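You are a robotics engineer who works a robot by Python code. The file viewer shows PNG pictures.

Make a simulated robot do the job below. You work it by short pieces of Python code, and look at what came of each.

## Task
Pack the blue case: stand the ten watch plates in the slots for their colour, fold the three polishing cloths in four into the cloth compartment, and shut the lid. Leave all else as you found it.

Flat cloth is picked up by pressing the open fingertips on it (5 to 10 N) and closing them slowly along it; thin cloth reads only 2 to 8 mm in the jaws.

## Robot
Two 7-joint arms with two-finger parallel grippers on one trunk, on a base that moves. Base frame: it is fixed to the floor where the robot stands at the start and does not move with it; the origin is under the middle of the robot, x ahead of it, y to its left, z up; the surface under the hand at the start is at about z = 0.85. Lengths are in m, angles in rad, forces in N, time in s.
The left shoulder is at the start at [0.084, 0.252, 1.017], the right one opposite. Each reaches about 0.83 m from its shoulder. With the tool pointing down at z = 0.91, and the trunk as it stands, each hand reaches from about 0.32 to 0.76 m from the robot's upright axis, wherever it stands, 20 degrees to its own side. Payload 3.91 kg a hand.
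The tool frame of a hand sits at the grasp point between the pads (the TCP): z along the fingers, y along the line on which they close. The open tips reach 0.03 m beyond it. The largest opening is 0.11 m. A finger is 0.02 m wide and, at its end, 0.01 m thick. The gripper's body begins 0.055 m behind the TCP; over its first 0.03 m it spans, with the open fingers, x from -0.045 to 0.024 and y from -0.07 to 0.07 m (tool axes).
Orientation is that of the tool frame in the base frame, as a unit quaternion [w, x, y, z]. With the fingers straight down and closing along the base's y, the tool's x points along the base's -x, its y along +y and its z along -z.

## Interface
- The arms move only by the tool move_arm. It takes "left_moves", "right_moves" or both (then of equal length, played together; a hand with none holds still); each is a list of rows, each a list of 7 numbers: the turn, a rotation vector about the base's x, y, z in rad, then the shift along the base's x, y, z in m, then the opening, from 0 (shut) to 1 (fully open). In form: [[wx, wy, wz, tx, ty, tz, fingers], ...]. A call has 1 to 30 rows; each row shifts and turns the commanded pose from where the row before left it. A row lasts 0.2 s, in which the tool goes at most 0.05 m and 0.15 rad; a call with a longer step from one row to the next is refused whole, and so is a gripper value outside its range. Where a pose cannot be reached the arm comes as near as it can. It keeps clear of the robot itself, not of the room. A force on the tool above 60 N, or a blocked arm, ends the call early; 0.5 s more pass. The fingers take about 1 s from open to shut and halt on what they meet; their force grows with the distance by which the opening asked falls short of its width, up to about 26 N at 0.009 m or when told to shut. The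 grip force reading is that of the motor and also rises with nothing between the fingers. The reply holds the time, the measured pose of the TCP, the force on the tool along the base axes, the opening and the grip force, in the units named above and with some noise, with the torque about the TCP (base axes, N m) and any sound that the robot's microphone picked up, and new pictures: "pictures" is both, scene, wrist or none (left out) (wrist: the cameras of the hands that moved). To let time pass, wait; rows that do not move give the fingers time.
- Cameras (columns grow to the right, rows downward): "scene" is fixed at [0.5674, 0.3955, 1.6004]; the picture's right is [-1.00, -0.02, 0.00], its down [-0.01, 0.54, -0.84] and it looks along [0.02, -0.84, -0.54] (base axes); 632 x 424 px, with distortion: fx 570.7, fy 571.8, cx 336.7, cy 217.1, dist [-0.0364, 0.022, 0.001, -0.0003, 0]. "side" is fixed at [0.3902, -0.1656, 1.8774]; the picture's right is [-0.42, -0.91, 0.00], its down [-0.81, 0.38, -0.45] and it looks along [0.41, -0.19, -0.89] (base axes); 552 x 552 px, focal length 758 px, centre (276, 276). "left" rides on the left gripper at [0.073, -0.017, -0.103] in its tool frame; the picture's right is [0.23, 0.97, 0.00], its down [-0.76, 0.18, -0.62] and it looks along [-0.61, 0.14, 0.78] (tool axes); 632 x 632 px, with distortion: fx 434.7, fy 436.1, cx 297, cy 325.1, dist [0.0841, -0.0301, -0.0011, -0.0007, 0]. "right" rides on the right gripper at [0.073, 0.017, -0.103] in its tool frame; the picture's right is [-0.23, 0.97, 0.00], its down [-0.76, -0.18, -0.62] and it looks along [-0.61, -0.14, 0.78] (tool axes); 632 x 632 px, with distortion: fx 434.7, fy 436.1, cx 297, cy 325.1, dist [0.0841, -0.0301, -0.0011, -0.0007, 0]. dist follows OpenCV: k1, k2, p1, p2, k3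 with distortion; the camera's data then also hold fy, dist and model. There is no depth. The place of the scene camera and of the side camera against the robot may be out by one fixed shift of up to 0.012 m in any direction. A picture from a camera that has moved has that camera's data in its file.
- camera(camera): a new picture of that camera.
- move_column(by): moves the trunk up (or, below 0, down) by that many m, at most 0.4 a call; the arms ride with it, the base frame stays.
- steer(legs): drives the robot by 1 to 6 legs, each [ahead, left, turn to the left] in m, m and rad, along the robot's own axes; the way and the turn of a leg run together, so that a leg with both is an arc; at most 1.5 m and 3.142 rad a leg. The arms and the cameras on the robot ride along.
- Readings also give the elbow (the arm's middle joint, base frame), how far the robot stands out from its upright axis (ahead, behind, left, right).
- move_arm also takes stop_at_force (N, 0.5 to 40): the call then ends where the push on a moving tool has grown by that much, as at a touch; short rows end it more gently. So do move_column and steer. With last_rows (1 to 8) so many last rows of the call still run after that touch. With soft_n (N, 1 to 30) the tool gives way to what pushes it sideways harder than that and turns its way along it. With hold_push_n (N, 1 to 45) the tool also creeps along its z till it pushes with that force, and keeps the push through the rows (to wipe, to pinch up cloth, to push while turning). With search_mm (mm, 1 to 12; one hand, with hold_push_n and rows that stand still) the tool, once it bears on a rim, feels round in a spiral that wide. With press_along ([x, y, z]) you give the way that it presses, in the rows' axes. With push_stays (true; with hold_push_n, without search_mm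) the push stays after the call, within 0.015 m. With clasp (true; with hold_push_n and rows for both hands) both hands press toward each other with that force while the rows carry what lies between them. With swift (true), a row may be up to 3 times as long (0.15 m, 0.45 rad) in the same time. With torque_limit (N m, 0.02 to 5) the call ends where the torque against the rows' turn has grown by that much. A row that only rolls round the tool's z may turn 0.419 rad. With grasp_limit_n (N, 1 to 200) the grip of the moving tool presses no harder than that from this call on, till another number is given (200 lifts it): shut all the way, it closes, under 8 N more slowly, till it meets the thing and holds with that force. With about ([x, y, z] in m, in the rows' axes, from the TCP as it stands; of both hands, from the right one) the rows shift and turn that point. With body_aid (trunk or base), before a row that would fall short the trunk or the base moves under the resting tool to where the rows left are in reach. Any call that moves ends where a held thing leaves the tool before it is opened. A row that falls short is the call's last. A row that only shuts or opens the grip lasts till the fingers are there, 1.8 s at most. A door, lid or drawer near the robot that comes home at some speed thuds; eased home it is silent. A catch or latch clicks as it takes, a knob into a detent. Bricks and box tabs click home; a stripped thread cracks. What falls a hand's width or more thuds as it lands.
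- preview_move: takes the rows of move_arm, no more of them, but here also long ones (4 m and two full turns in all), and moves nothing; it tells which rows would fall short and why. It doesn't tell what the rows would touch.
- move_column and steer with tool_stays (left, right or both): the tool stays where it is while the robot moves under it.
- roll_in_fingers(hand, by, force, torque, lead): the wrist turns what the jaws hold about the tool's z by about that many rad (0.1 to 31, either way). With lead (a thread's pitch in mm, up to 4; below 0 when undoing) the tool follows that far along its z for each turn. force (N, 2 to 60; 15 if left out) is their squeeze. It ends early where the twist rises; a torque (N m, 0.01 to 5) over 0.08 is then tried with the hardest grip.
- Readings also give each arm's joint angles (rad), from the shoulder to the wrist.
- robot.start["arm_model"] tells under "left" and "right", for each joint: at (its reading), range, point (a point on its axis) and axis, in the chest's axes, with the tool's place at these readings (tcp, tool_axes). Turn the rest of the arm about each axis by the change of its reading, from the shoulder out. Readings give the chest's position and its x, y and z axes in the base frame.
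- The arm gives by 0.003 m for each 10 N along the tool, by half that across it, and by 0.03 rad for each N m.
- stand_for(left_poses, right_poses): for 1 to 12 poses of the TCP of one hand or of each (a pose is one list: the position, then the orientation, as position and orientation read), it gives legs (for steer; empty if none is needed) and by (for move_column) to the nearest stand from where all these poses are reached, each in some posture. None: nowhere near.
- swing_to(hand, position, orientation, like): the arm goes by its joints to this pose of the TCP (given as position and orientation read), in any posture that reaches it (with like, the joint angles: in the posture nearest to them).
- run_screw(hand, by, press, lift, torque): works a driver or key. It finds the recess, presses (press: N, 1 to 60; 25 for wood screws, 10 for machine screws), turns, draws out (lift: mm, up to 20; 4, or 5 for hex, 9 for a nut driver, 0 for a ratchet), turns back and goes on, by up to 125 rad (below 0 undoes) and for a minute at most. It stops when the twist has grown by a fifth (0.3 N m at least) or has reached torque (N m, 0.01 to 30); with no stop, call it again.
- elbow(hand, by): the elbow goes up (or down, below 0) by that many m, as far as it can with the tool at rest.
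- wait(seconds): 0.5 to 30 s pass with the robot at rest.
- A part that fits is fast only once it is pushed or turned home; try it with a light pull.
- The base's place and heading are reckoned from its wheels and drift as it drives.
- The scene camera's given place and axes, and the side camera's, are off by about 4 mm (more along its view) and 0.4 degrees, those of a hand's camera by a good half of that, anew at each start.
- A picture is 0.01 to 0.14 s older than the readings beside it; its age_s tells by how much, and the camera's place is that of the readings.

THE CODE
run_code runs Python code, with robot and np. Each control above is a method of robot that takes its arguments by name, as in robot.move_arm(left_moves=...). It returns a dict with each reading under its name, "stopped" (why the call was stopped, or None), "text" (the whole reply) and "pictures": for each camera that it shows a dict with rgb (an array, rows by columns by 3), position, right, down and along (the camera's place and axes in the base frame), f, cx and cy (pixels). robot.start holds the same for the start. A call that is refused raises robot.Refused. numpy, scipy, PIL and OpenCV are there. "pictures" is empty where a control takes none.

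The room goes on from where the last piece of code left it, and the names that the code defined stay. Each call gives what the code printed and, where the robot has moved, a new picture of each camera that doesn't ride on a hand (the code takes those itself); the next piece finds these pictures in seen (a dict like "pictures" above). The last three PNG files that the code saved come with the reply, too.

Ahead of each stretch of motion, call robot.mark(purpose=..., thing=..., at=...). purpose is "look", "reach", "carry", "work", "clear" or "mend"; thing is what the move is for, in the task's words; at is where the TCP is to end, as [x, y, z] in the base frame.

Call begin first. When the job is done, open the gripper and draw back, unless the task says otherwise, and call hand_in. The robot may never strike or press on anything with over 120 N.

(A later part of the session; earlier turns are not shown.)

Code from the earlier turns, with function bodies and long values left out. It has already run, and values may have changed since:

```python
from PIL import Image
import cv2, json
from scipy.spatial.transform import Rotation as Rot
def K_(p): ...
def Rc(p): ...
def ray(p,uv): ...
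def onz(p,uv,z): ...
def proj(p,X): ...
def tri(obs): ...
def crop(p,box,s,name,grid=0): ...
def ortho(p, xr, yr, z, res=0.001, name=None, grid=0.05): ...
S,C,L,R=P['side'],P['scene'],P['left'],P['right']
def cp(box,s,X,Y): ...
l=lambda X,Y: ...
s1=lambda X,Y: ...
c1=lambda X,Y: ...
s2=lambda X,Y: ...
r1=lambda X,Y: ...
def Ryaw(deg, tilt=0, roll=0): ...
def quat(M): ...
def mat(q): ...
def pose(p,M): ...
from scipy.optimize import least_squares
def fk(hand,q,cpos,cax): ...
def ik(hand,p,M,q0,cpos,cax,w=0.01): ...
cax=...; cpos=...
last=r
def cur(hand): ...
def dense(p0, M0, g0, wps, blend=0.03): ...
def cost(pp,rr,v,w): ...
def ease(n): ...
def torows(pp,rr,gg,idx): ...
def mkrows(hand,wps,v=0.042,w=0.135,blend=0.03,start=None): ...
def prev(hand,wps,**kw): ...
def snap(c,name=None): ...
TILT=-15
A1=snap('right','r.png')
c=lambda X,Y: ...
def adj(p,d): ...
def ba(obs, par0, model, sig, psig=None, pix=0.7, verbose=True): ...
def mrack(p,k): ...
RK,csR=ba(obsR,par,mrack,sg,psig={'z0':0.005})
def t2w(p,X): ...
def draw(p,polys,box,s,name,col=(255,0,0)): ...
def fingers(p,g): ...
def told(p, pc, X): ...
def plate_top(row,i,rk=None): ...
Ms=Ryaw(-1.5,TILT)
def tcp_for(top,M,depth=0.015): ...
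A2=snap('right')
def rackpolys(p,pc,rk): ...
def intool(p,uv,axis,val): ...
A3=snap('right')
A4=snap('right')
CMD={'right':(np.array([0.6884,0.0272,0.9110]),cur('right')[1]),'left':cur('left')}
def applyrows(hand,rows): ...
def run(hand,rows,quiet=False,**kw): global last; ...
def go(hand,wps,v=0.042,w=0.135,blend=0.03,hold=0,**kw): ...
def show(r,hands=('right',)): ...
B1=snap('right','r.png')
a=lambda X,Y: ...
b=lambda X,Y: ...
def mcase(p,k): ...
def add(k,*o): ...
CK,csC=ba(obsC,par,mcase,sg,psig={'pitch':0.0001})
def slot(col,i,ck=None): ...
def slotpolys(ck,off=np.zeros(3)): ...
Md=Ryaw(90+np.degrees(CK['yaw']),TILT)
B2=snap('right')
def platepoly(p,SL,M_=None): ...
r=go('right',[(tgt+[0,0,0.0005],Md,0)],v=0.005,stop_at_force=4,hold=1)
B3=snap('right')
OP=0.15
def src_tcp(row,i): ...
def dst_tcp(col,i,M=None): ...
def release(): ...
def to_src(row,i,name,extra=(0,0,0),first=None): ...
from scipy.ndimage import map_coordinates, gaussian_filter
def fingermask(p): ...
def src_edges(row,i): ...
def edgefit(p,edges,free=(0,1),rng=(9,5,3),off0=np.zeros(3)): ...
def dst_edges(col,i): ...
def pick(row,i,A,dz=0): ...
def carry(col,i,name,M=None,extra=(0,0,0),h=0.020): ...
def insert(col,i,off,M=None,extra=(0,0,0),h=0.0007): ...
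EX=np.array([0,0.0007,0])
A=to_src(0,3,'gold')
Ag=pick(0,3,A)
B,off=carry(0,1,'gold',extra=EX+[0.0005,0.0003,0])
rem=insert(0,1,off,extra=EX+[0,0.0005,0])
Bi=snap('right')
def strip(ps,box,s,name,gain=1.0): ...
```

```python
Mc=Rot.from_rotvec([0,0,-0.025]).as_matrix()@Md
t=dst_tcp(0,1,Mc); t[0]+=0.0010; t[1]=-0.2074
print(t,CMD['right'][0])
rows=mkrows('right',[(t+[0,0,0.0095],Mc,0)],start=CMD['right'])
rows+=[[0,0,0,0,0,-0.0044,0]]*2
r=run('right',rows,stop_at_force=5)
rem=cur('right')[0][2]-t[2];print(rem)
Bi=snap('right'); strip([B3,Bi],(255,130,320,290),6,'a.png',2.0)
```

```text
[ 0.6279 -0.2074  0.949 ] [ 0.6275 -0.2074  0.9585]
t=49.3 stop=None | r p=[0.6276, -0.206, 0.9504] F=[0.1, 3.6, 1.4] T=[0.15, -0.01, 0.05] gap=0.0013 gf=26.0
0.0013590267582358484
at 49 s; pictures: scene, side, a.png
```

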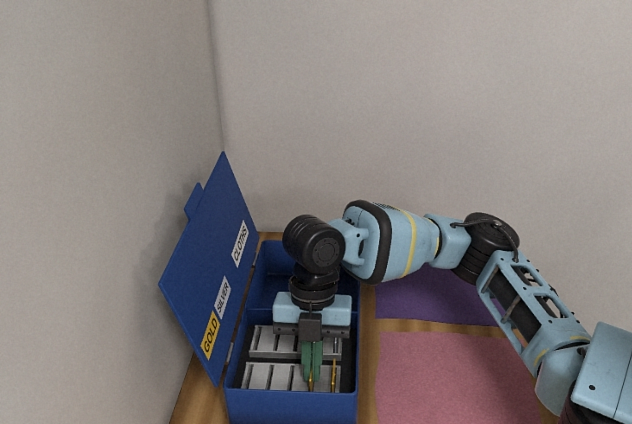

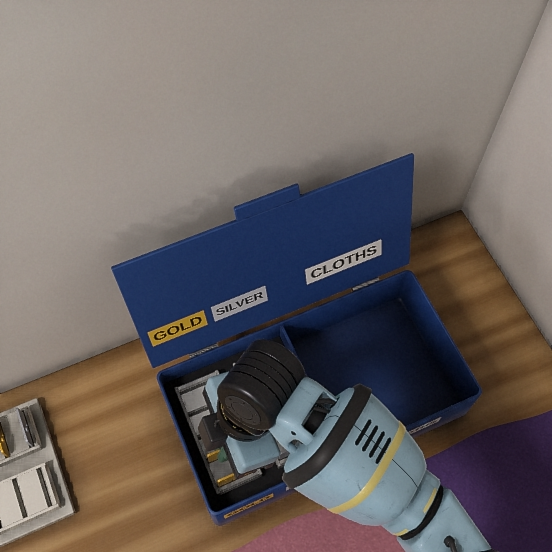

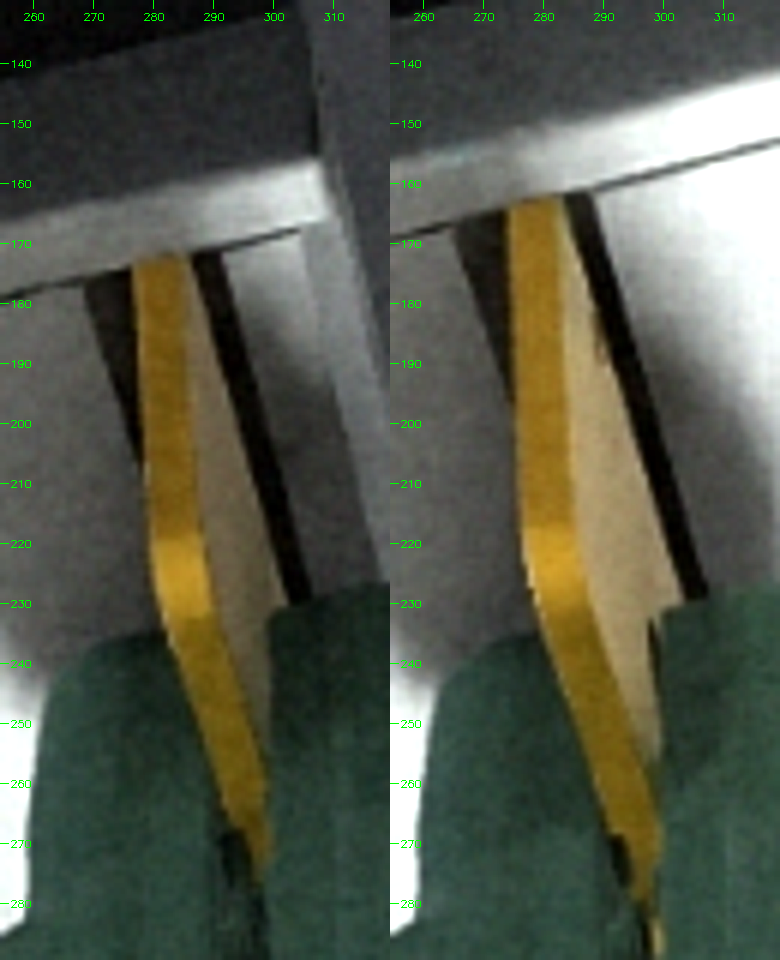

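```python
release()
show(last)
Bj=snap('right'); strip([B3,Bi,Bj],(245,130,330,320),5,'a.png',2.0)
for nm,p_ in[('Bi',Bi),('Bj',Bj)]:
    print(nm,edgefit(p_,dst_edges(0,1),free=(0,1,2)))
print('Ag',edgefit(Ag,src_edges(0,3),free=(0,1,2)),edgefit(A,src_edges(0,3),free=(0,1,2)))
draw(Ag,rackpolys(A1,csR[id(A1)],RK),(0,60,632,400),2,'b.png')
draw(Bj,slotpolys(CK),(0,60,632,400),2,'c.png')
```

```text
t=50.3 stop=None | r p=[0.6276, -0.2071, 0.9502] F=[0.1, 0.0, 0.1] T=[0.01, 0.01, 0.01] gap=0.0163 gf=0.1
Bi (array([ 0.0008, -0.0003,  0.002 ]), 72, 0.29)
Bj (array([0.0021, 0.001 , 0.0002]), 62, 0.27)
Ag (array([-0.0001,  0.0006,  0.0037]), 58, 0.72) (array([0.0027, 0.0014, 0.0002]), 51, 0.56)
at 50 s; pictures: scene, side, a.png, b.png, c.png
```

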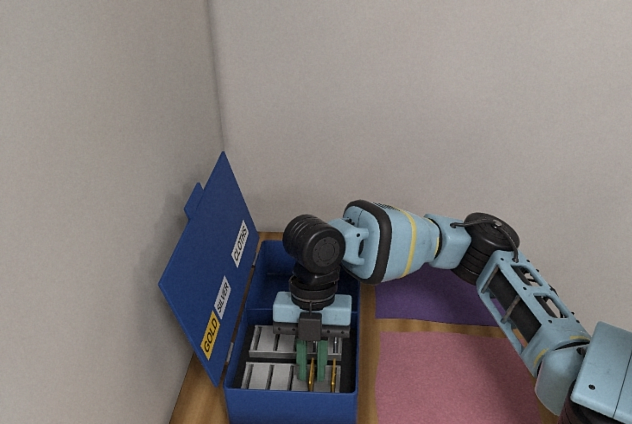

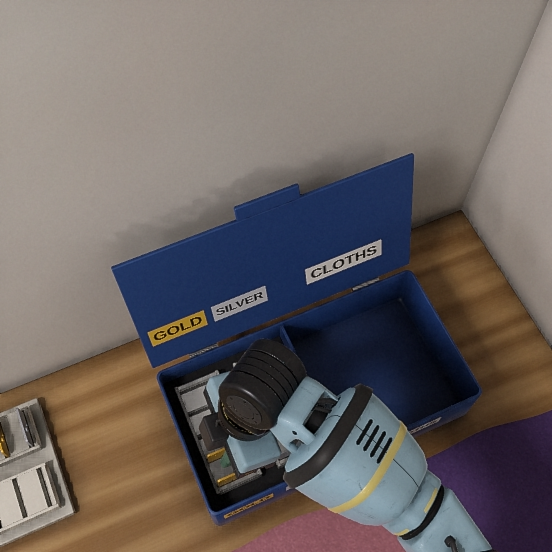

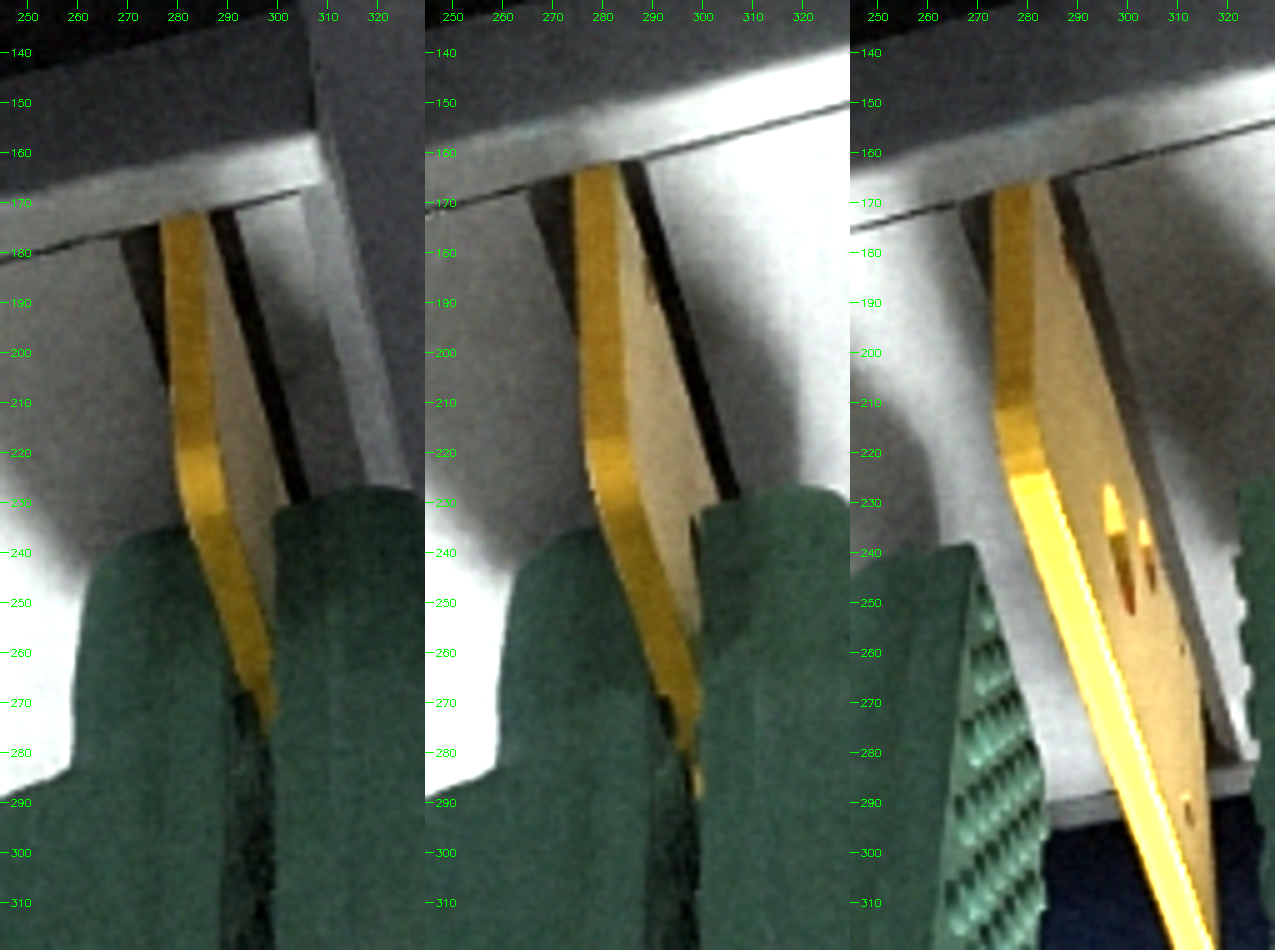

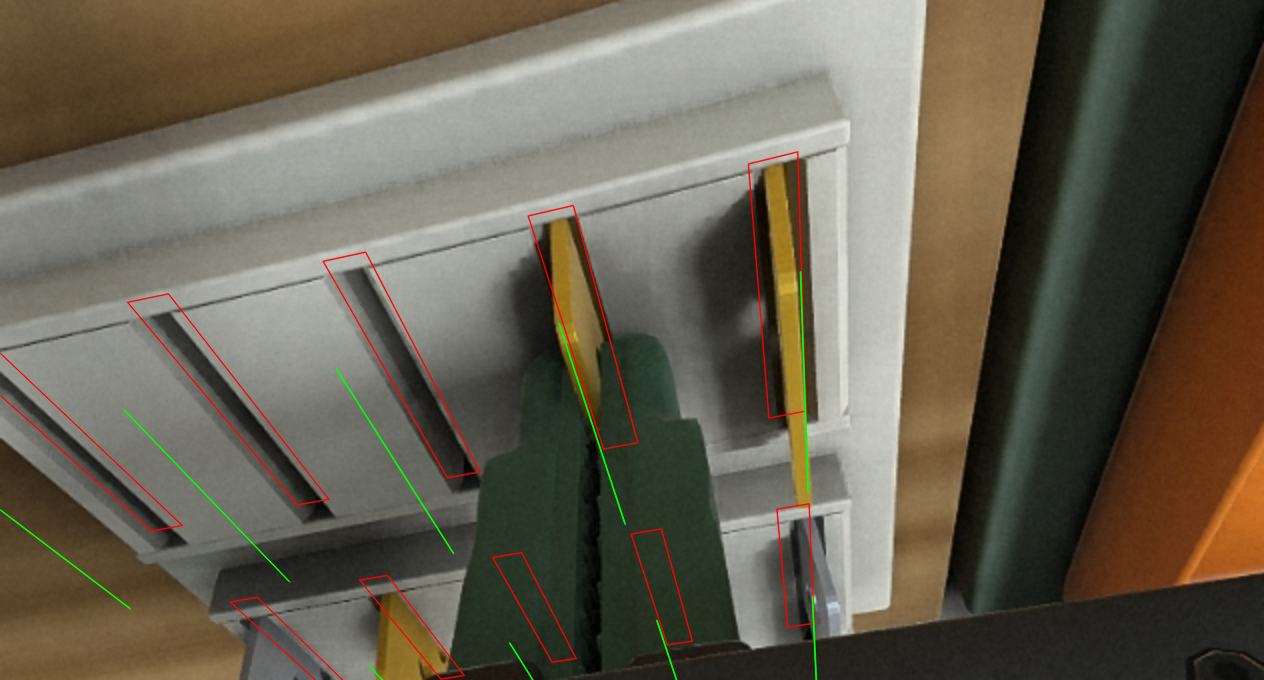

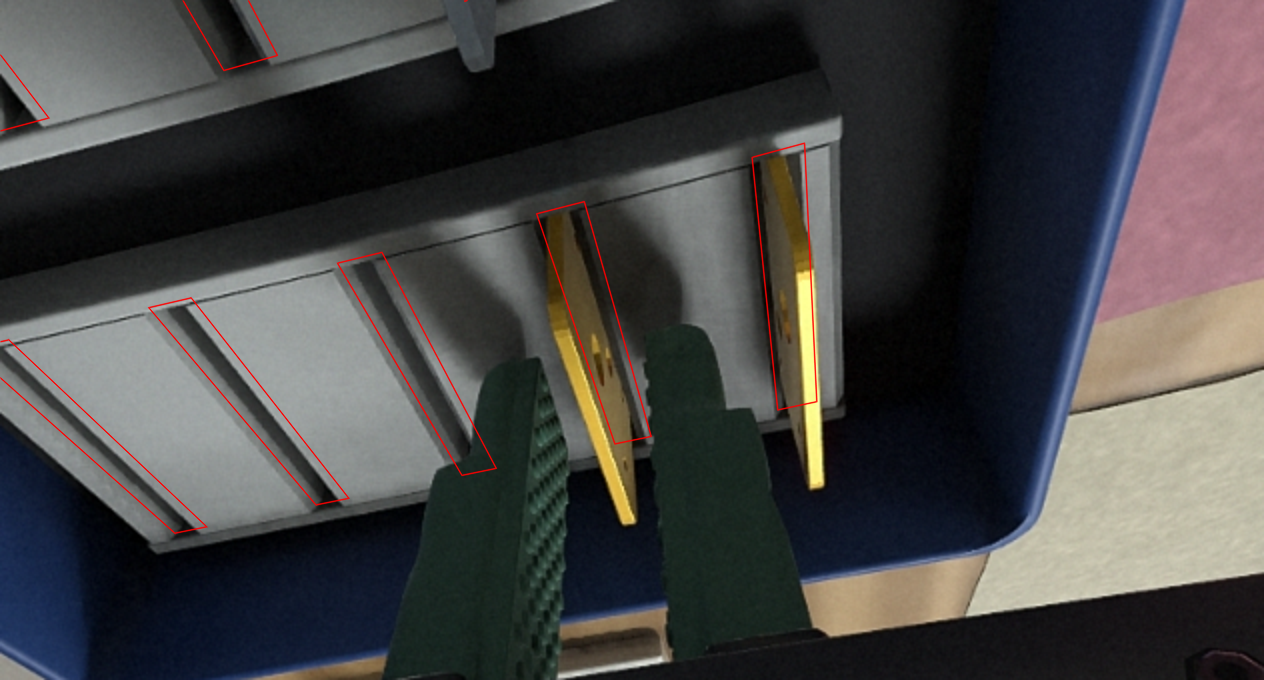

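```python
def fit6(p,edges,c0,rng=(12,8,4,3),x0=None,rs=0.012):
    g0=gaussian_filter(p['rgb'].astype(float).mean(2),0.7); gray=np.log(g0+12); fm=fingermask(p)
    x=np.zeros(6) if x0 is None else np.array(x0,float)*1e3
    T=lambda X,x:(X-c0)@Rot.from_rotvec(x[3:]*1e-3).as_matrix().T+c0+x[:3]*1e-3
    for it,rg in enumerate(rng):
        rec=[]
        for A_,B_,n3,kind in edges:
            ts=np.linspace(.08,.92,11)[:,None]; X=A_*(1-ts)+B_*ts
            uv=proj(p,T(X,x)); d=uv[-1]-uv[0]; n=np.array([-d[1],d[0]])/np.linalg.norm(d)
            if (proj(p,T(X[4]+np.array(n3)*.001,x))[0]-uv[4])@n<0: n=-n
            for Xi,u in zip(X,uv):
                if not(14<u[0]<618 and 14<u[1]<618) or fm[int(u[1]),int(u[0])]: continue
                s_=np.arange(-rg-2,rg+2.01,.25); pr=np.mean([map_coordinates(gray,[u[1]+s_*n[1]+k*n[0],u[0]+s_*n[0]-k*n[1]],order=1) for k in(-2,-1,0,1,2)],0)
                sc=(pr[12:-4]-pr[4:-12]) if kind!='line' else (np.minimum(pr[16:],pr[:-16])-pr[8:-8])
                j=sc.argmax()
                if kind=='outer':
                    pk=[k for k in range(1,len(sc)-1) if sc[k]>=sc[k-1] and sc[k]>sc[k+1] and sc[k]>0.09]
                    if not pk: continue
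                    j=pk[-1]
                if sc[j]>(0.07 if kind!='line' else 0.04): rec.append((Xi,u+n*s_[8+j],n))
        X=np.array([r_[0] for r_ in rec]);U=np.array([r_[1] for r_ in rec]);N=np.array([r_[2] for r_ in rec])
        def f(x): return np.r_[((proj(p,T(X,x))-U)*N).sum(1),x[3:]*1e-3/rs*1.0,x[:3]/8]
        s=least_squares(f,x,loss='cauchy',f_scale=2.0 if rg>5 else .6); x=s.x
    e=np.abs(s.fun[:-6])
    return x*1e-3,len(X),round(float(np.median(e)),2),round(float((e<1).mean()),2)
def src_c(row,i): return told(A1,csR[id(A1)],plate_top(row,i))[0]+[0,0,-0.0225]
def src_edges(row,i):
    T=lambda k: told(A1,csR[id(A1)],mrack(RK,k))[0]
    E=[]
    for j in range(max(i-3,0),min(i+4,5)):
        if j<=i: E.append((T(('s',row,j,-1,1)),T(('s',row,j,1,1)),(0,1,0),'outer'))
        else: E.append((T(('s',row,j,-1,-1)),T(('s',row,j,1,-1)),(0,-1,0),'outer'))
    for j in range(max(i-3,0),min(i+3,4)):
        E.append((T(('s',row,j,-1,1)),T(('s',row,j+1,-1,-1)),(1,0,0),'line'))
    for j in range(max(i-3,0),min(i+3,4)):
        E.append((T(('s',1-row,j,-1,1)),T(('s',1-row,j+1,-1,-1)),(1,0,0),'line'))
    return E
def dst_edges(col,i):
    T=lambda k: np.array(mcase(CK,k)); E=[]
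    for j in range(max(i-3,0),min(i+4,5)):
        if j>i: E.append((T(('s',col,j,-1,-1)),T(('s',col,j,-1,1)),(-1,0,0),'outer'))
        if j<i: E.append((T(('s',col,j,1,-1)),T(('s',col,j,1,1)),(1,0,0),'outer'))
        if j==i: E.append((T(('s',col,j,1,-1)),T(('s',col,j,1,-.6)),(1,0,0),'outer'));E.append((T(('s',col,j,-1,-1)),T(('s',col,j,-1,0)),(-1,0,0),'outer'))
    for j in range(max(i-3,0),min(i+3,4)):
        E.append((T(('s',col,j,1,-1)),T(('s',col,j+1,-1,-1)),(0,1,0),'line'))
        if col==1: E.append((T(('s',0,j,1,-1)),T(('s',0,j+1,-1,-1)),(0,1,0),'line'))
    return E
def rel(p,c0,x):
    t,M=p['tcp']; return (c0+x[:3]-t)@M
for nm,p_,i in[('A1',A1,1),('A2',A2,0),('A3',A3,0),('A4',A4,0),('A',A,3),('Ag',Ag,3)]:
    f_=fit6(p_,src_edges(0,i),src_c(0,i)); print(nm,*f_,rel(p_,src_c(0,i),f_[0]))
for nm,p_,i in[('B1',B1,0),('B2',B2,0),('B3',B3,0),('B',B,1),('Bi',Bi,1),('Bj',Bj,1)]:
    f_=fit6(p_,dst_edges(0,i),slot(0,i)); print(nm,*f_,rel(p_,slot(0,i),f_[0]))
```

```text
A1 [ 0.0001 -0.     -0.0003 -0.0001 -0.0071  0.0012] 133 0.02 0.99 [0.0058 0.0097 0.1284]
A2 [ 0.0003  0.0005 -0.      0.0018 -0.0055  0.0008] 98 0.06 1.0 [0.0095 0.0006 0.0659]
A3 [-0.0002  0.0008 -0.0003  0.0006 -0.006   0.0003] 91 0.23 0.98 [0.0017 0.0012 0.0389]
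A4 [-0.      0.0006  0.0004  0.0022 -0.0035  0.0008] 90 0.24 0.98 [0.0019 0.0006 0.0379]
A [ 0.0004  0.0038  0.0045 -0.     -0.0147  0.0136] 115 0.06 0.93 [0.0076 0.0042 0.0605]
Ag [-0.0001  0.0008  0.0037 -0.0007 -0.0151  0.0205] 98 0.07 0.9 [0.0039 0.0005 0.0338]
B1 [-0.0001 -0.0006  0.0013  0.0052  0.0009  0.    ] 88 0.24 0.99 [0.0099 0.0122 0.0935]
B2 [ 0.0004 -0.      0.0016  0.0195  0.006   0.0007] 88 0.21 0.91 [0.0063 0.0005 0.0557]
B3 [ 0.0006  0.0002  0.0012  0.0131  0.002  -0.0005] 82 0.19 0.9 [0.0018 0.0007 0.038 ]
B [ 0.0005 -0.0005  0.0023  0.0188  0.0071  0.0019] 110 0.2 0.92 [0.0076 0.0008 0.0552]
Bi [ 0.0018  0.0021 -0.0018  0.0016 -0.0262 -0.0179] 104 0.26 0.85 [0.0037 0.0001 0.0421]
Bj [ 0.0021  0.0015 -0.0004  0.0015 -0.0104 -0.0083] 102 0.07 0.76 [ 0.0029 -0.0002  0.0407]
at 50 s; pictures: none, as the robot has not moved
```

```python
robot.mark(purpose='clear',thing='watch plate',at=[0.627,-0.207,1.05])
r=robot.move_column(by=0.1); last=r; print(r['text'])
CMD['right']=cur('right');CMD['left']=cur('left')
cpos=np.array(r['chest position']);cax=np.array(r['chest axes'])
for row,i in[(0,4),(1,4),(1,0)]:
    prev('right',[((0.66,-0.03,1.03),Ryaw(42,TILT),OP),(src_tcp(row,i)+[0,0,.055],Ms,OP),(src_tcp(row,i),Ms,OP)])
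    q,e1,e2=ik('right',src_tcp(row,i),Ms,np.array([0.9,1.85,-.26,1.9,1.6,-1.5,1.3]),cpos,cax);print(q,e1,fk('right',q,cpos,cax)[2][3])
Sn=snap('side')
d=np.dstack([cv2.cvtColor(S['rgb'],cv2.COLOR_RGB2GRAY),cv2.cvtColor(Sn['rgb'],cv2.COLOR_RGB2GRAY),cv2.cvtColor(Sn['rgb'],cv2.COLOR_RGB2GRAY)])
Image.fromarray(d).resize((1104,1104),Image.BICUBIC).save('a.png')
Bk=snap('right','r.png')
```

```text
time: 52.2
left_position: [0.2402, 0.361, 1.3087]
left_orientation: [-0.001, -0.493, 0.87, -0.004]
left_contact_force: [0.1, 0.0, 0.0]
left_wrist_torque: [0.0, 0.01, 0.0]
left_finger_gap: 0.1101
left_grip_force: 0.1
left_joint angles: [2.875, -0.014, -1.538, 0.948, 2.269, -2.011, 1.143]
left_elbow: [-0.031, 0.3692, 1.3499]
right_position: [0.6281, -0.2084, 1.0495]
right_orientation: [0.095, -0.688, 0.714, 0.089]
right_contact_force: [0.0, -0.3, -0.1]
right_wrist_torque: [0.05, -0.01, 0.0]
right_finger_gap: 0.0163
right_grip_force: 0.0
right_joint angles: [1.754, 2.421, -1.18, 1.843, 2.07, -1.529, -1.018]
right_elbow: [0.3448, -0.3811, 1.195]
trunk travel left (down, up): [-0.376, 0.138]
robot x, y, heading: [-0.0001, 0.0013, 1.024]
stands out: [0.48, 0.3, 0.31, 0.72]
chest position: [0.0268, 0.0441, 1.1205]
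chest axes: [[0.4528, 0.7487, -0.4842], [-0.8557, 0.5175, 0.0001], [0.2506, 0.4143, 0.875]]
14 every row is in reach
[ 1.2605  1.1912 -0.5803  1.7573  1.0677 -1.7819  1.3858] 5.9737480612311085e-06 [ 0.5693 -0.1312  1.027 ]
14 every row is in reach
[ 1.4059  1.1224 -0.6404  1.4027  0.9981 -1.7077  1.1147] 8.942716075673644e-06 [ 0.5742 -0.1021  1.0299]
14 every row is in reach
[ 0.7588  1.6592 -0.3925  1.6352  1.4091 -1.3105  1.1319] 2.2042262501072574e-06 [ 0.5475 -0.2243  1.135 ]
at 52 s; pictures: scene, side, a.png, r.png
```

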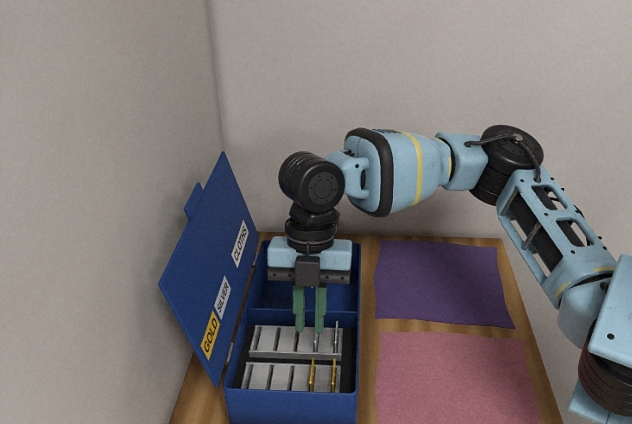

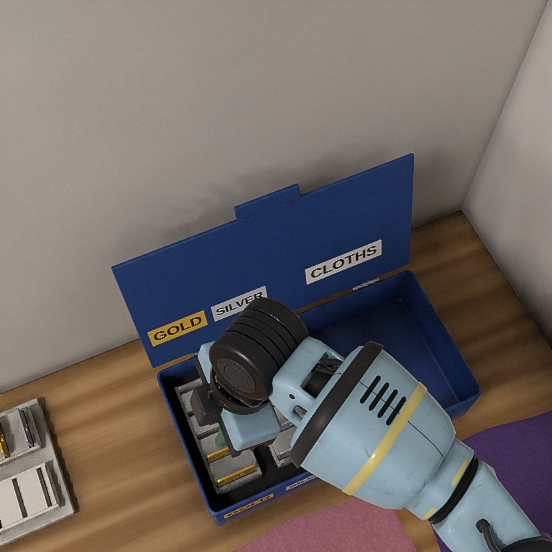

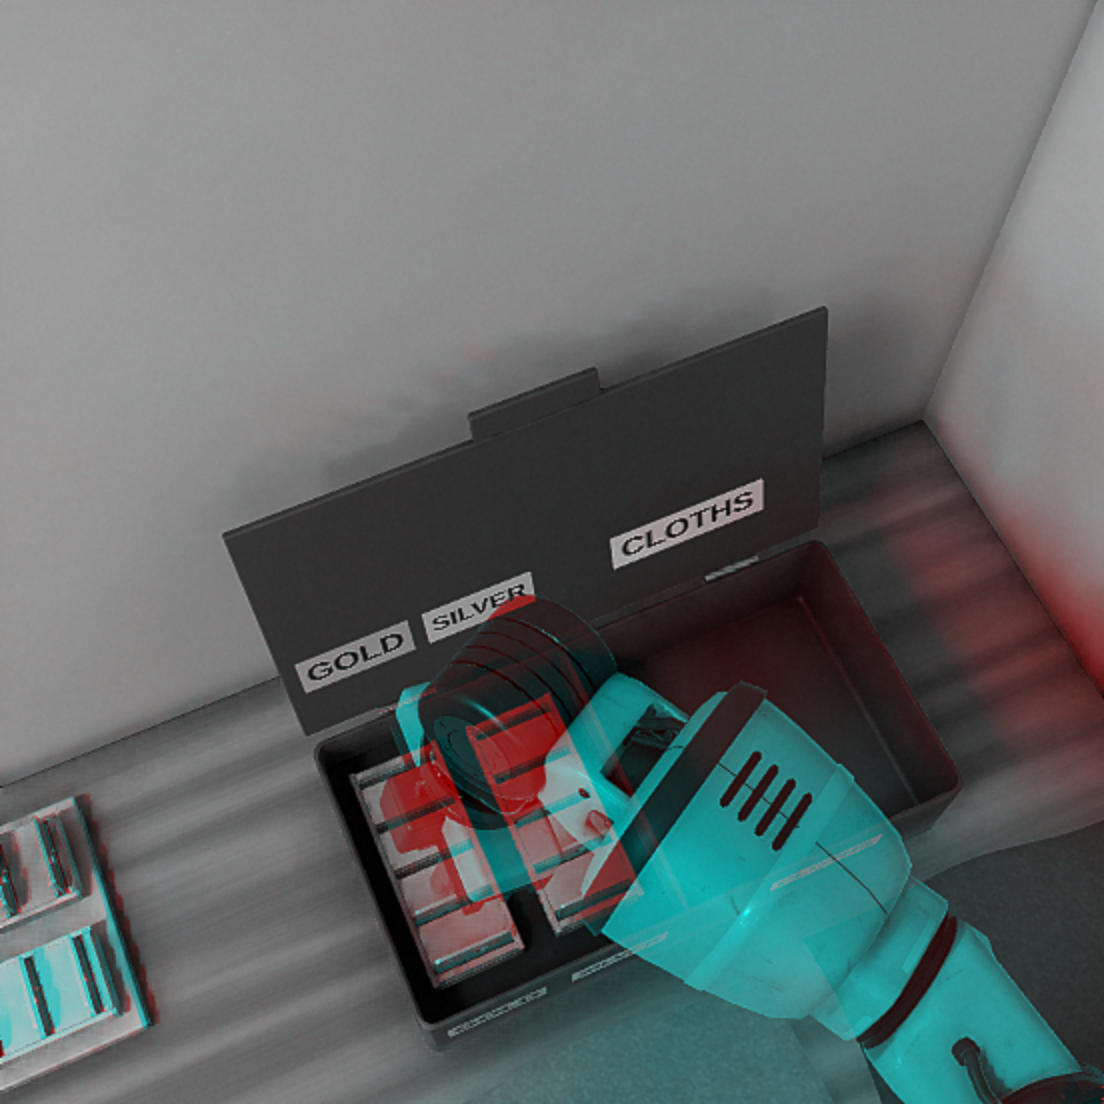

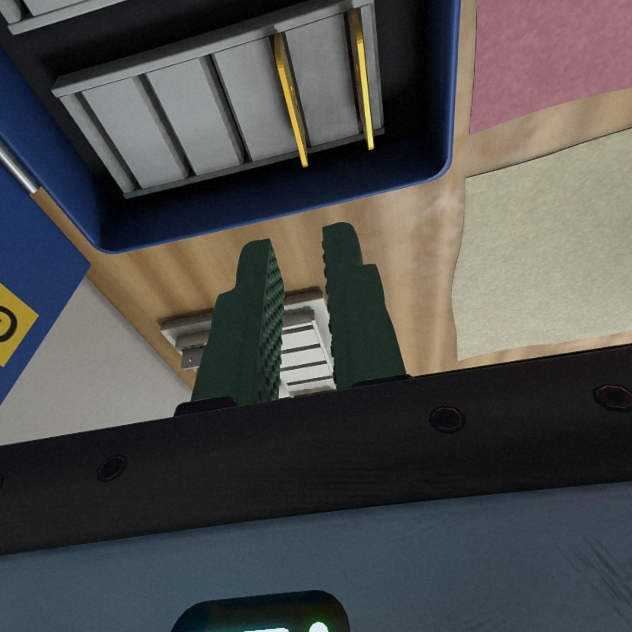

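```python
def fit6m(p,edges,c0):
    best=None
    for dx in(-.003,0,.003):
        for dy in(-.003,0,.003):
            try: f_=fit6(p,edges,c0,rng=(8,6,4,3),x0=[dx,dy,0,0,0,0])
            except Exception as e: continue
            sc=f_[1]*f_[3]-20*f_[2]
            if best is None or sc>best[0]: best=(sc,f_)
    return best[1]
def xf(X,c0,x): return (np.array(X)-c0)@Rot.from_rotvec(x[3:]).as_matrix().T+c0+x[:3]
SLR=np.array([0.0019,0.0006,0.038])
def to_src(row,i,name,extra=(0,0,0),lift=True):
    p,M=CMD['right']; s=src_tcp(row,i)+extra
    robot.mark(purpose='reach',thing=name+' watch plate',at=[float(x) for x in s])
    ax=M@Ms.T@[0,0,1.]
    up=np.array([min(p[0],0.695),p[1],1.005])
    w0=[(p+ax*0.022,M,OP)] if p[0]>0.695 else []
    mid=np.array([min((up[0]+s[0])/2,0.70),(up[1]+s[1])/2,1.01])
    go('right',(w0+[(up,M,OP)] if lift else [])+[(mid,Ryaw(42,TILT),OP),(s+[0,0,0.055],Ms,OP),(s+[0,0,0.028],Ms,OP)],blend=0.025,hold=1)
    print(last['right_joint angles'],last['right_elbow'])
    A=snap('right'); c0=src_c(row,i); f_=fit6m(A,src_edges(row,i),c0); print('src fit',*f_)
    pl=[(xf(q[0],c0,f_[0]),q[1]) if isinstance(q,tuple) else xf(q,c0,f_[0]) for q in rackpolys(A1,csR[id(A1)],RK)]
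    draw(A,pl,(0,20,632,400),2,'a.png')
    return A,f_[0]
A,xs=to_src(0,4,'gold',extra=(0,-0.001,0),lift=False)
```

```text
t=55.5 stop=None | r p=[0.6909, 0.159, 0.9412] F=[0.3, -0.1, -0.2] T=[0.01, 0.03, 0.0] gap=0.0163 gf=0.0
[1.337, 1.194, -0.592, 1.763, 1.091, -1.845, 1.389] [0.572, -0.127, 1.0361]
src fit [-0.001   0.0023  0.0046  0.0051 -0.0108  0.021 ] 92 0.04 0.9
at 56 s; pictures: scene, side, a.png
```

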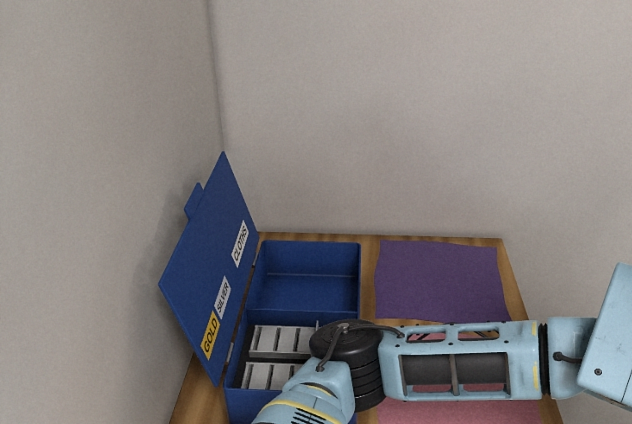

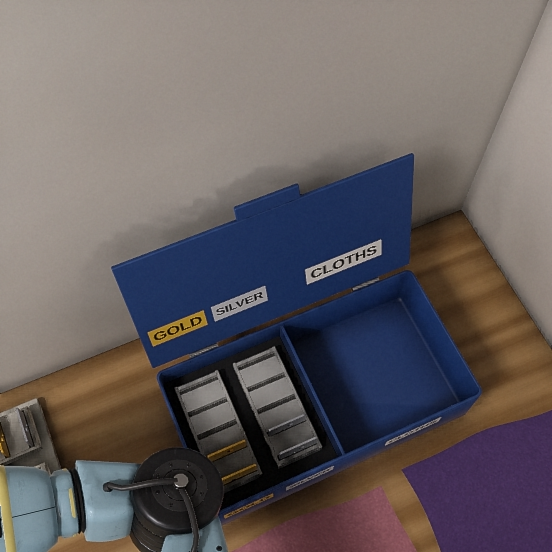

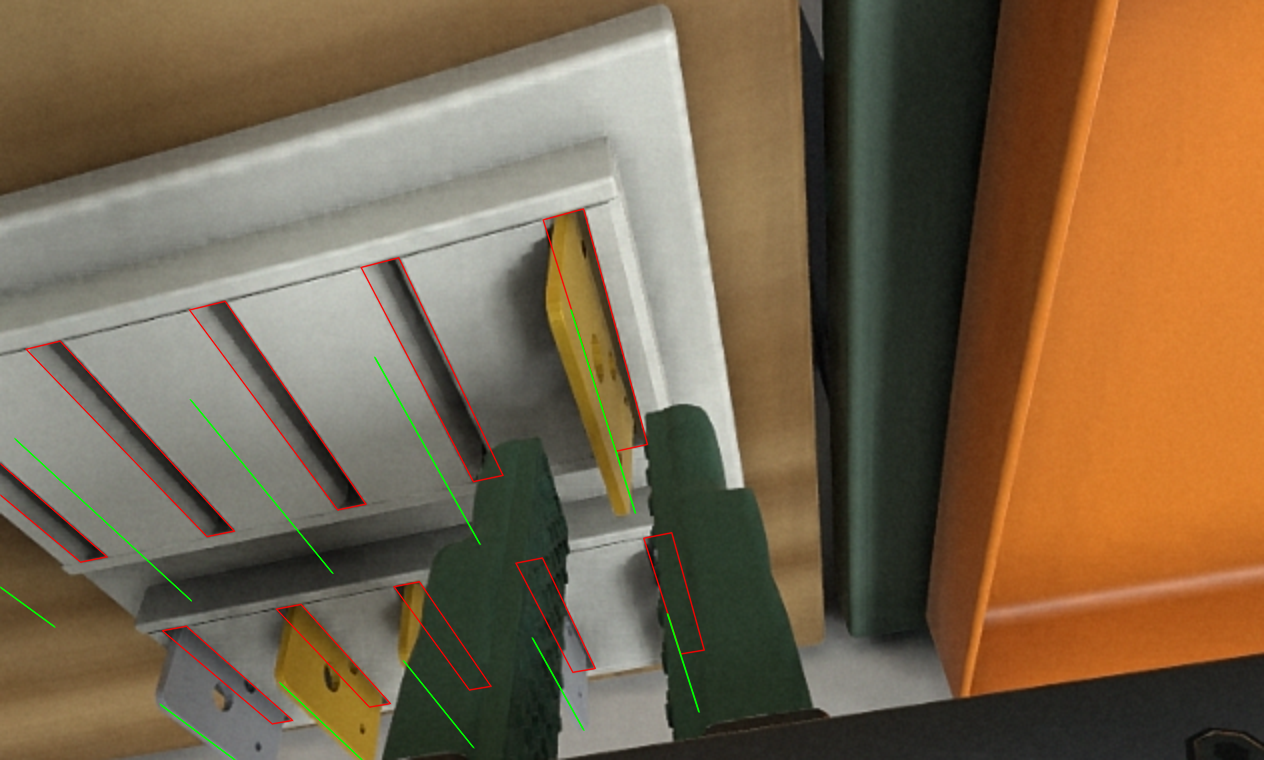

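```python
def pick(row,i,xs,depth_less=0.0):
    c0=src_c(row,i); rv=xs[3:]-[0.002,-0.005,0.0008]; rv[0]*=0.5
    assert np.abs(xs[:3]).max()<0.008 and np.abs(rv).max()<0.04
    M=Rot.from_rotvec(rv).as_matrix()@Ms
    t=c0+xs[:3]-M@SLR+[0,0,depth_less]
    go('right',[(t+[0,0,0.018],M,OP),(t,M,OP)],v=0.02,blend=0.005,quiet=True)
    r=run('right',[[0,0,0,0,0,0,0]])
    assert 0.0006<r['right_finger_gap']<0.003
    Ag=snap('right'); f_=fit6(Ag,src_edges(row,i),c0,x0=xs,rng=(8,6,4,3))
    sl=rel(Ag,c0,f_[0]); print('at grasp',*f_,'slot in tool',sl,'elbow',r['right_elbow'])
    crop(Ag,(200,120,400,320),3,'b.png',20)
    return Ag,sl
def carry(col,i,name,sl,M=None,extra=(0,0,0),h=0.020):
    M=Md if M is None else M
    p,Mp=CMD['right']; c0=slot(col,i); d=c0+extra-M@sl
    robot.mark(purpose='carry',thing=name+' watch plate',at=[float(x) for x in d])
    ax=M@Ms.T@[0,0,1.]
    top=d+ax*0.06; top[0]=min(top[0],0.695)
    mid=np.array([min((p[0]+top[0])/2,0.69),(p[1]+top[1])/2,1.02])
    go('right',[(p+[0,0,0.065],Mp,0),(mid,Ryaw(45,TILT),0),(top,M,0),(d+ax*h,M,0)],blend=0.025,hold=1)
    print(last['right_joint angles'],last['right_elbow'],Rot.from_matrix(cur('right')[1]@M.T).as_rotvec())
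    return look_dst(col,i,sl)
def look_dst(col,i,sl):
    c0=slot(col,i)
    B=snap('right'); f_=fit6m(B,dst_edges(col,i),c0); print('dst fit',*f_)
    draw(B,[xf(q,c0,f_[0]) for q in slotpolys(CK)]+[(platepoly(B,sl),(0,255,0))],(60,40,560,360),2,'a.png')
    strip([B2,B],(255,130,320,290),5,'c.png',1.8)
    return B,f_[0]
Ag,sl=pick(0,4,xs)
B,xd=carry(0,2,'gold',sl,extra=(0.001,0.0005,0.001))
```

```text
t=57.1 stop=None | r p=[0.6909, 0.1614, 0.9179] F=[-0.1, -0.4, -0.1] T=[0.02, -0.02, 0.02] gap=0.0016 gf=26.3
at grasp [-0.0008  0.0022  0.0043  0.0025 -0.0107  0.0183] 82 0.05 0.88 slot in tool [0.002  0.0003 0.039 ] elbow [0.57, -0.1301, 1.0301]
t=60.5 stop=None | r p=[0.6597, -0.2082, 0.9697] F=[0.0, 0.2, -0.6] T=[-0.01, -0.01, -0.01] gap=0.0013 gf=25.3
[1.775, 2.328, -1.403, 1.78, 1.997, -1.353, -1.101] [0.3738, -0.3751, 1.177] [ 0.0006  0.0012 -0.0047]
dst fit [-0.      0.0016  0.0016  0.0232  0.0088 -0.0017] 98 0.08 0.92
at 61 s; pictures: scene, side, b.png, a.png, c.png
```

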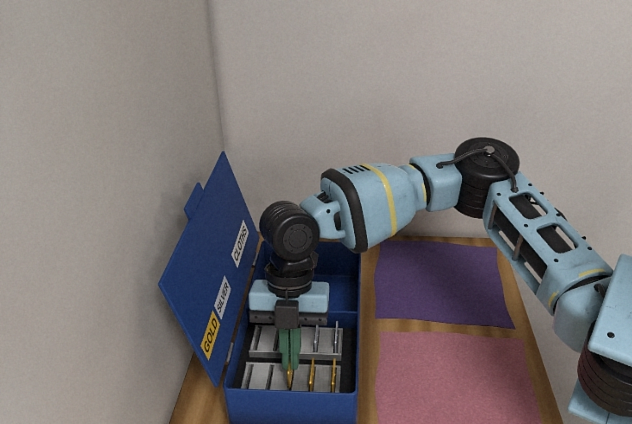

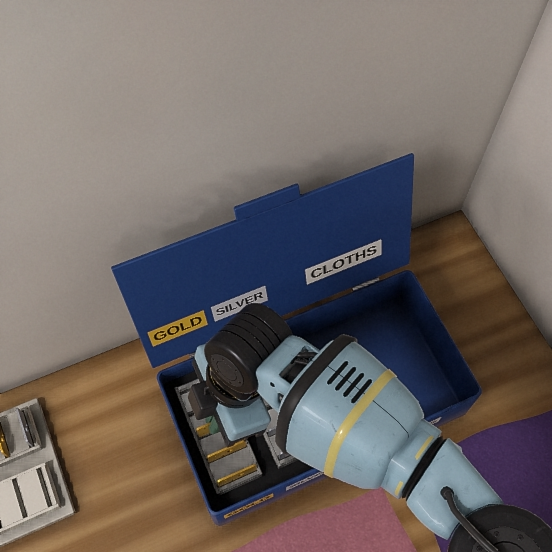

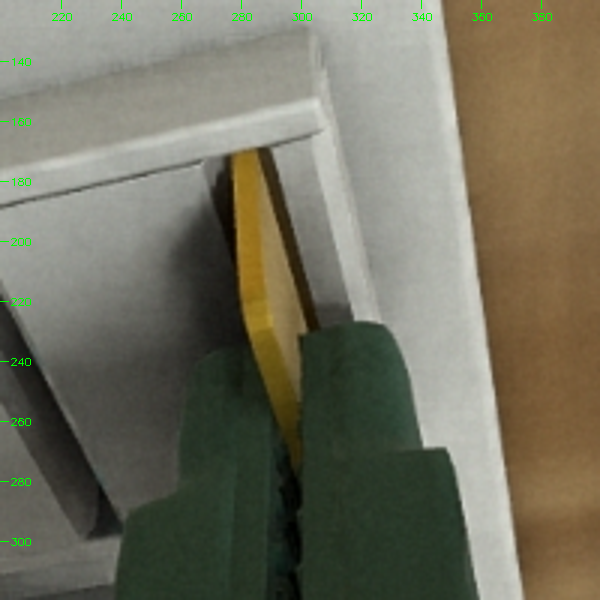

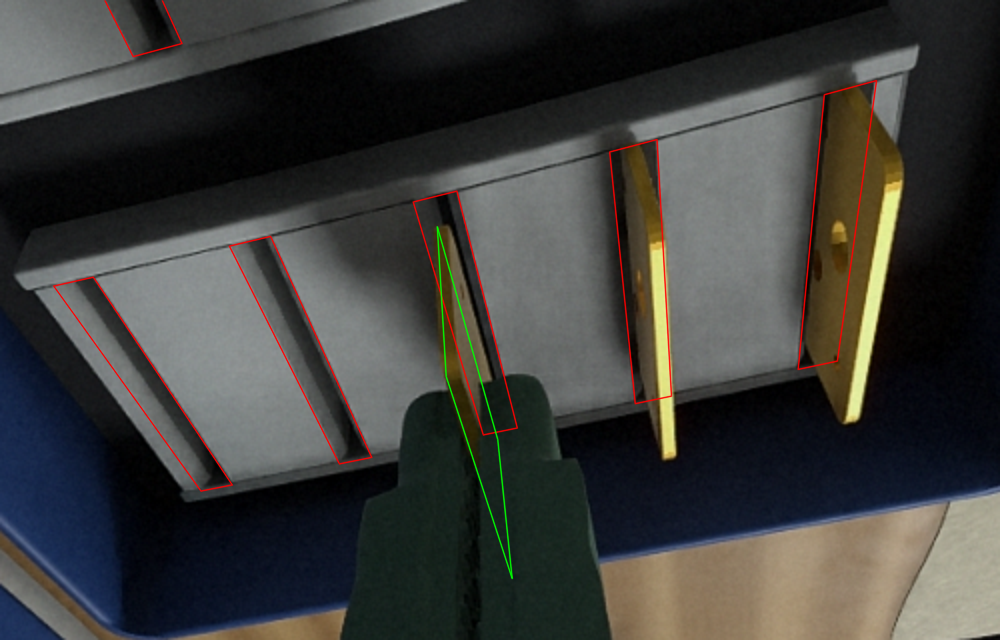

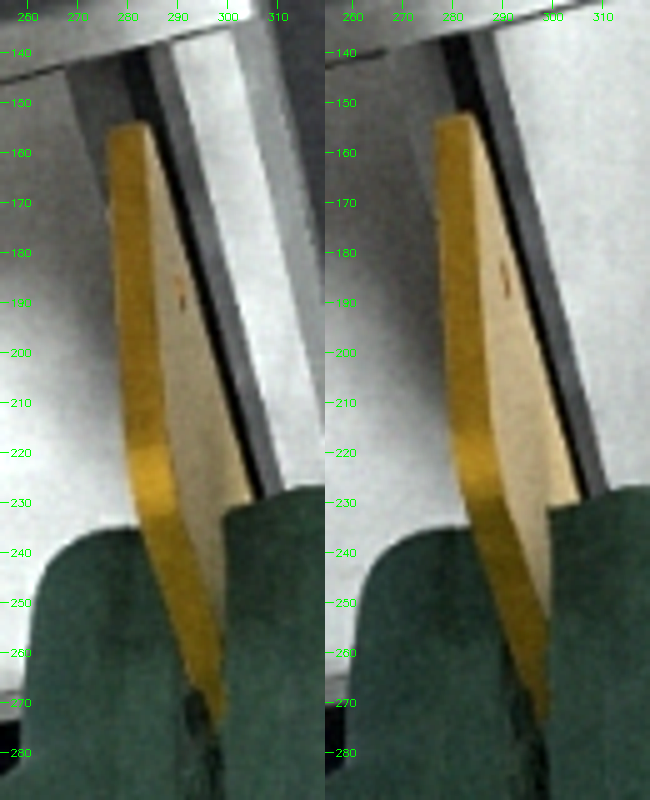

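```python
def insert(col,i,xd,sl,M=None,extra=(0,0,0),h=0.0007,F=4):
    M=Md if M is None else M
    sl=np.array([sl[0],0.0007,sl[2]]); assert np.abs(xd[:3]).max()<0.006
    t=slot(col,i)+xd[:3]-M@sl+[-0.0001,0.0004,-0.0006]+extra; ax=M@Ms.T@[0,0,1.]
    rows=mkrows('right',[(t+ax*0.0145,M,0),(t+ax*h,M,0)],v=0.005,blend=0.002,start=CMD['right'])
    r=run('right',rows,stop_at_force=F)
    rem=(cur('right')[0]-t)@ax; print('above seat',round(rem,4),t)
    Bi=snap('right'); crop(Bi,(200,120,400,320),3,'c.png',20)
    return rem
rem=insert(0,2,xd,sl)
assert rem<0.003
release()
A,xs=to_src(1,0,'silver',extra=(0.001,-0.001,0.002))
```

```text
t=61.8 stop=None | r p=[0.6592, -0.2066, 0.951] F=[2.7, -0.6, 0.4] T=[0.05, -0.07, 0.04] gap=0.0013 gf=26.0
above seat 0.0012 [ 0.6597 -0.2074  0.9498]
t=65.9 stop=None | r p=[0.773, 0.024, 0.9407] F=[-0.1, -0.2, -0.3] T=[0.02, -0.02, 0.01] gap=0.0163 gf=0.1
[1.15, 1.621, -0.648, 1.628, 1.382, -1.445, 1.098] [0.547, -0.227, 1.124]
src fit [ 0.0013  0.0039  0.0033  0.0036 -0.0024  0.0175] 75 0.19 0.97
at 66 s; pictures: scene, side, c.png, a.png
```

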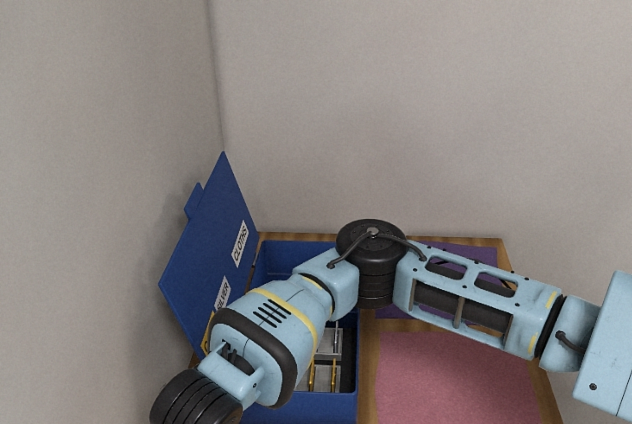

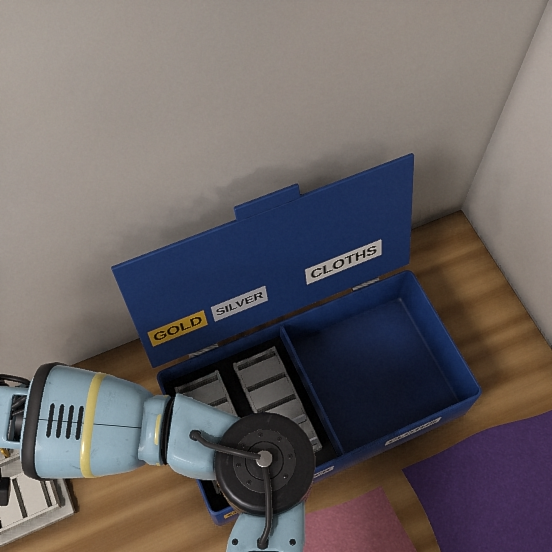

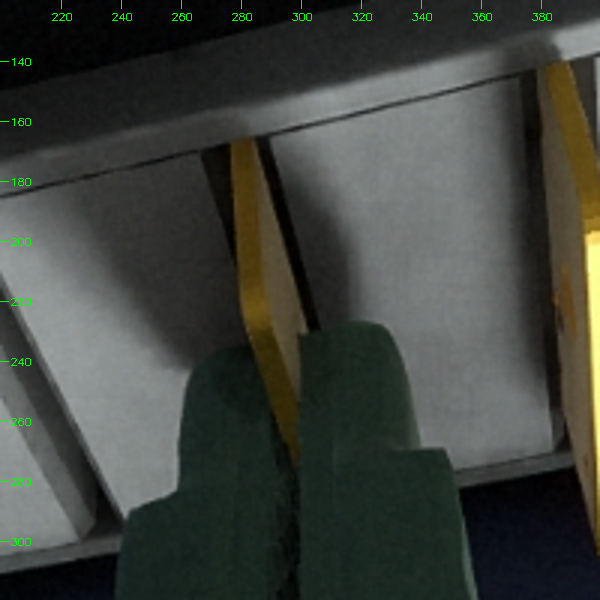

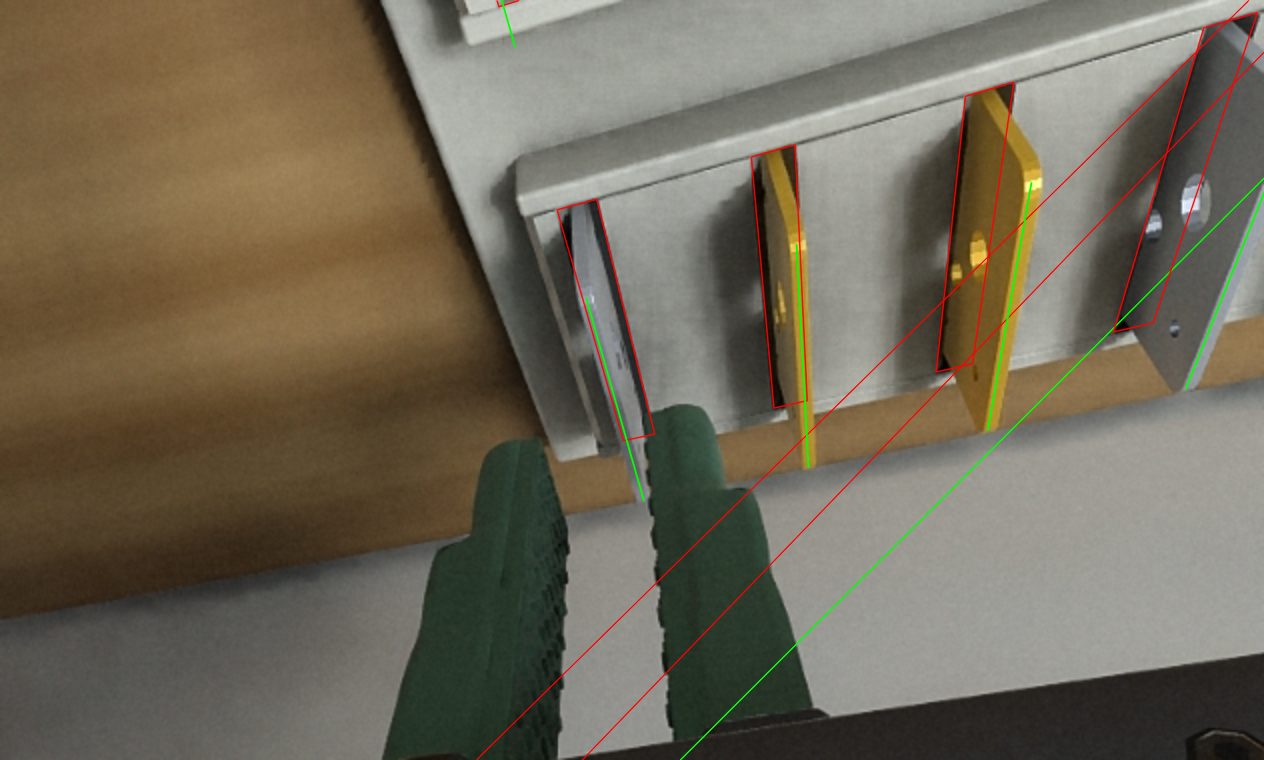

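```python
Ag,sl=pick(1,0,xs)
B,xd=carry(1,2,'silver',sl,extra=(0.001,0.0018,0.001))
```

```text
t=67.8 stop=None | r p=[0.7728, 0.029, 0.9133] F=[0.1, -2.4, 0.1] T=[-0.08, 0.01, -0.01] gap=0.0013 gf=25.9
at grasp [ 0.0016  0.0038  0.003   0.0068 -0.0019  0.0188] 61 0.23 0.98 slot in tool [0.001  0.     0.0389] elbow [0.5491, -0.2238, 1.1171]
t=72.0 stop=None | r p=[0.6582, -0.292, 0.9696] F=[0.1, -0.2, -0.7] T=[0.03, 0.0, 0.01] gap=0.0013 gf=25.7
[1.845, 2.393, -1.468, 1.602, 1.993, -1.443, -1.339] [0.3521, -0.3859, 1.166] [ 0.0036 -0.0022 -0.0008]
dst fit [ 0.0019  0.0034 -0.0013  0.0229  0.0012 -0.0047] 118 0.24 0.84
at 72 s; pictures: scene, side, b.png, a.png, c.png
```

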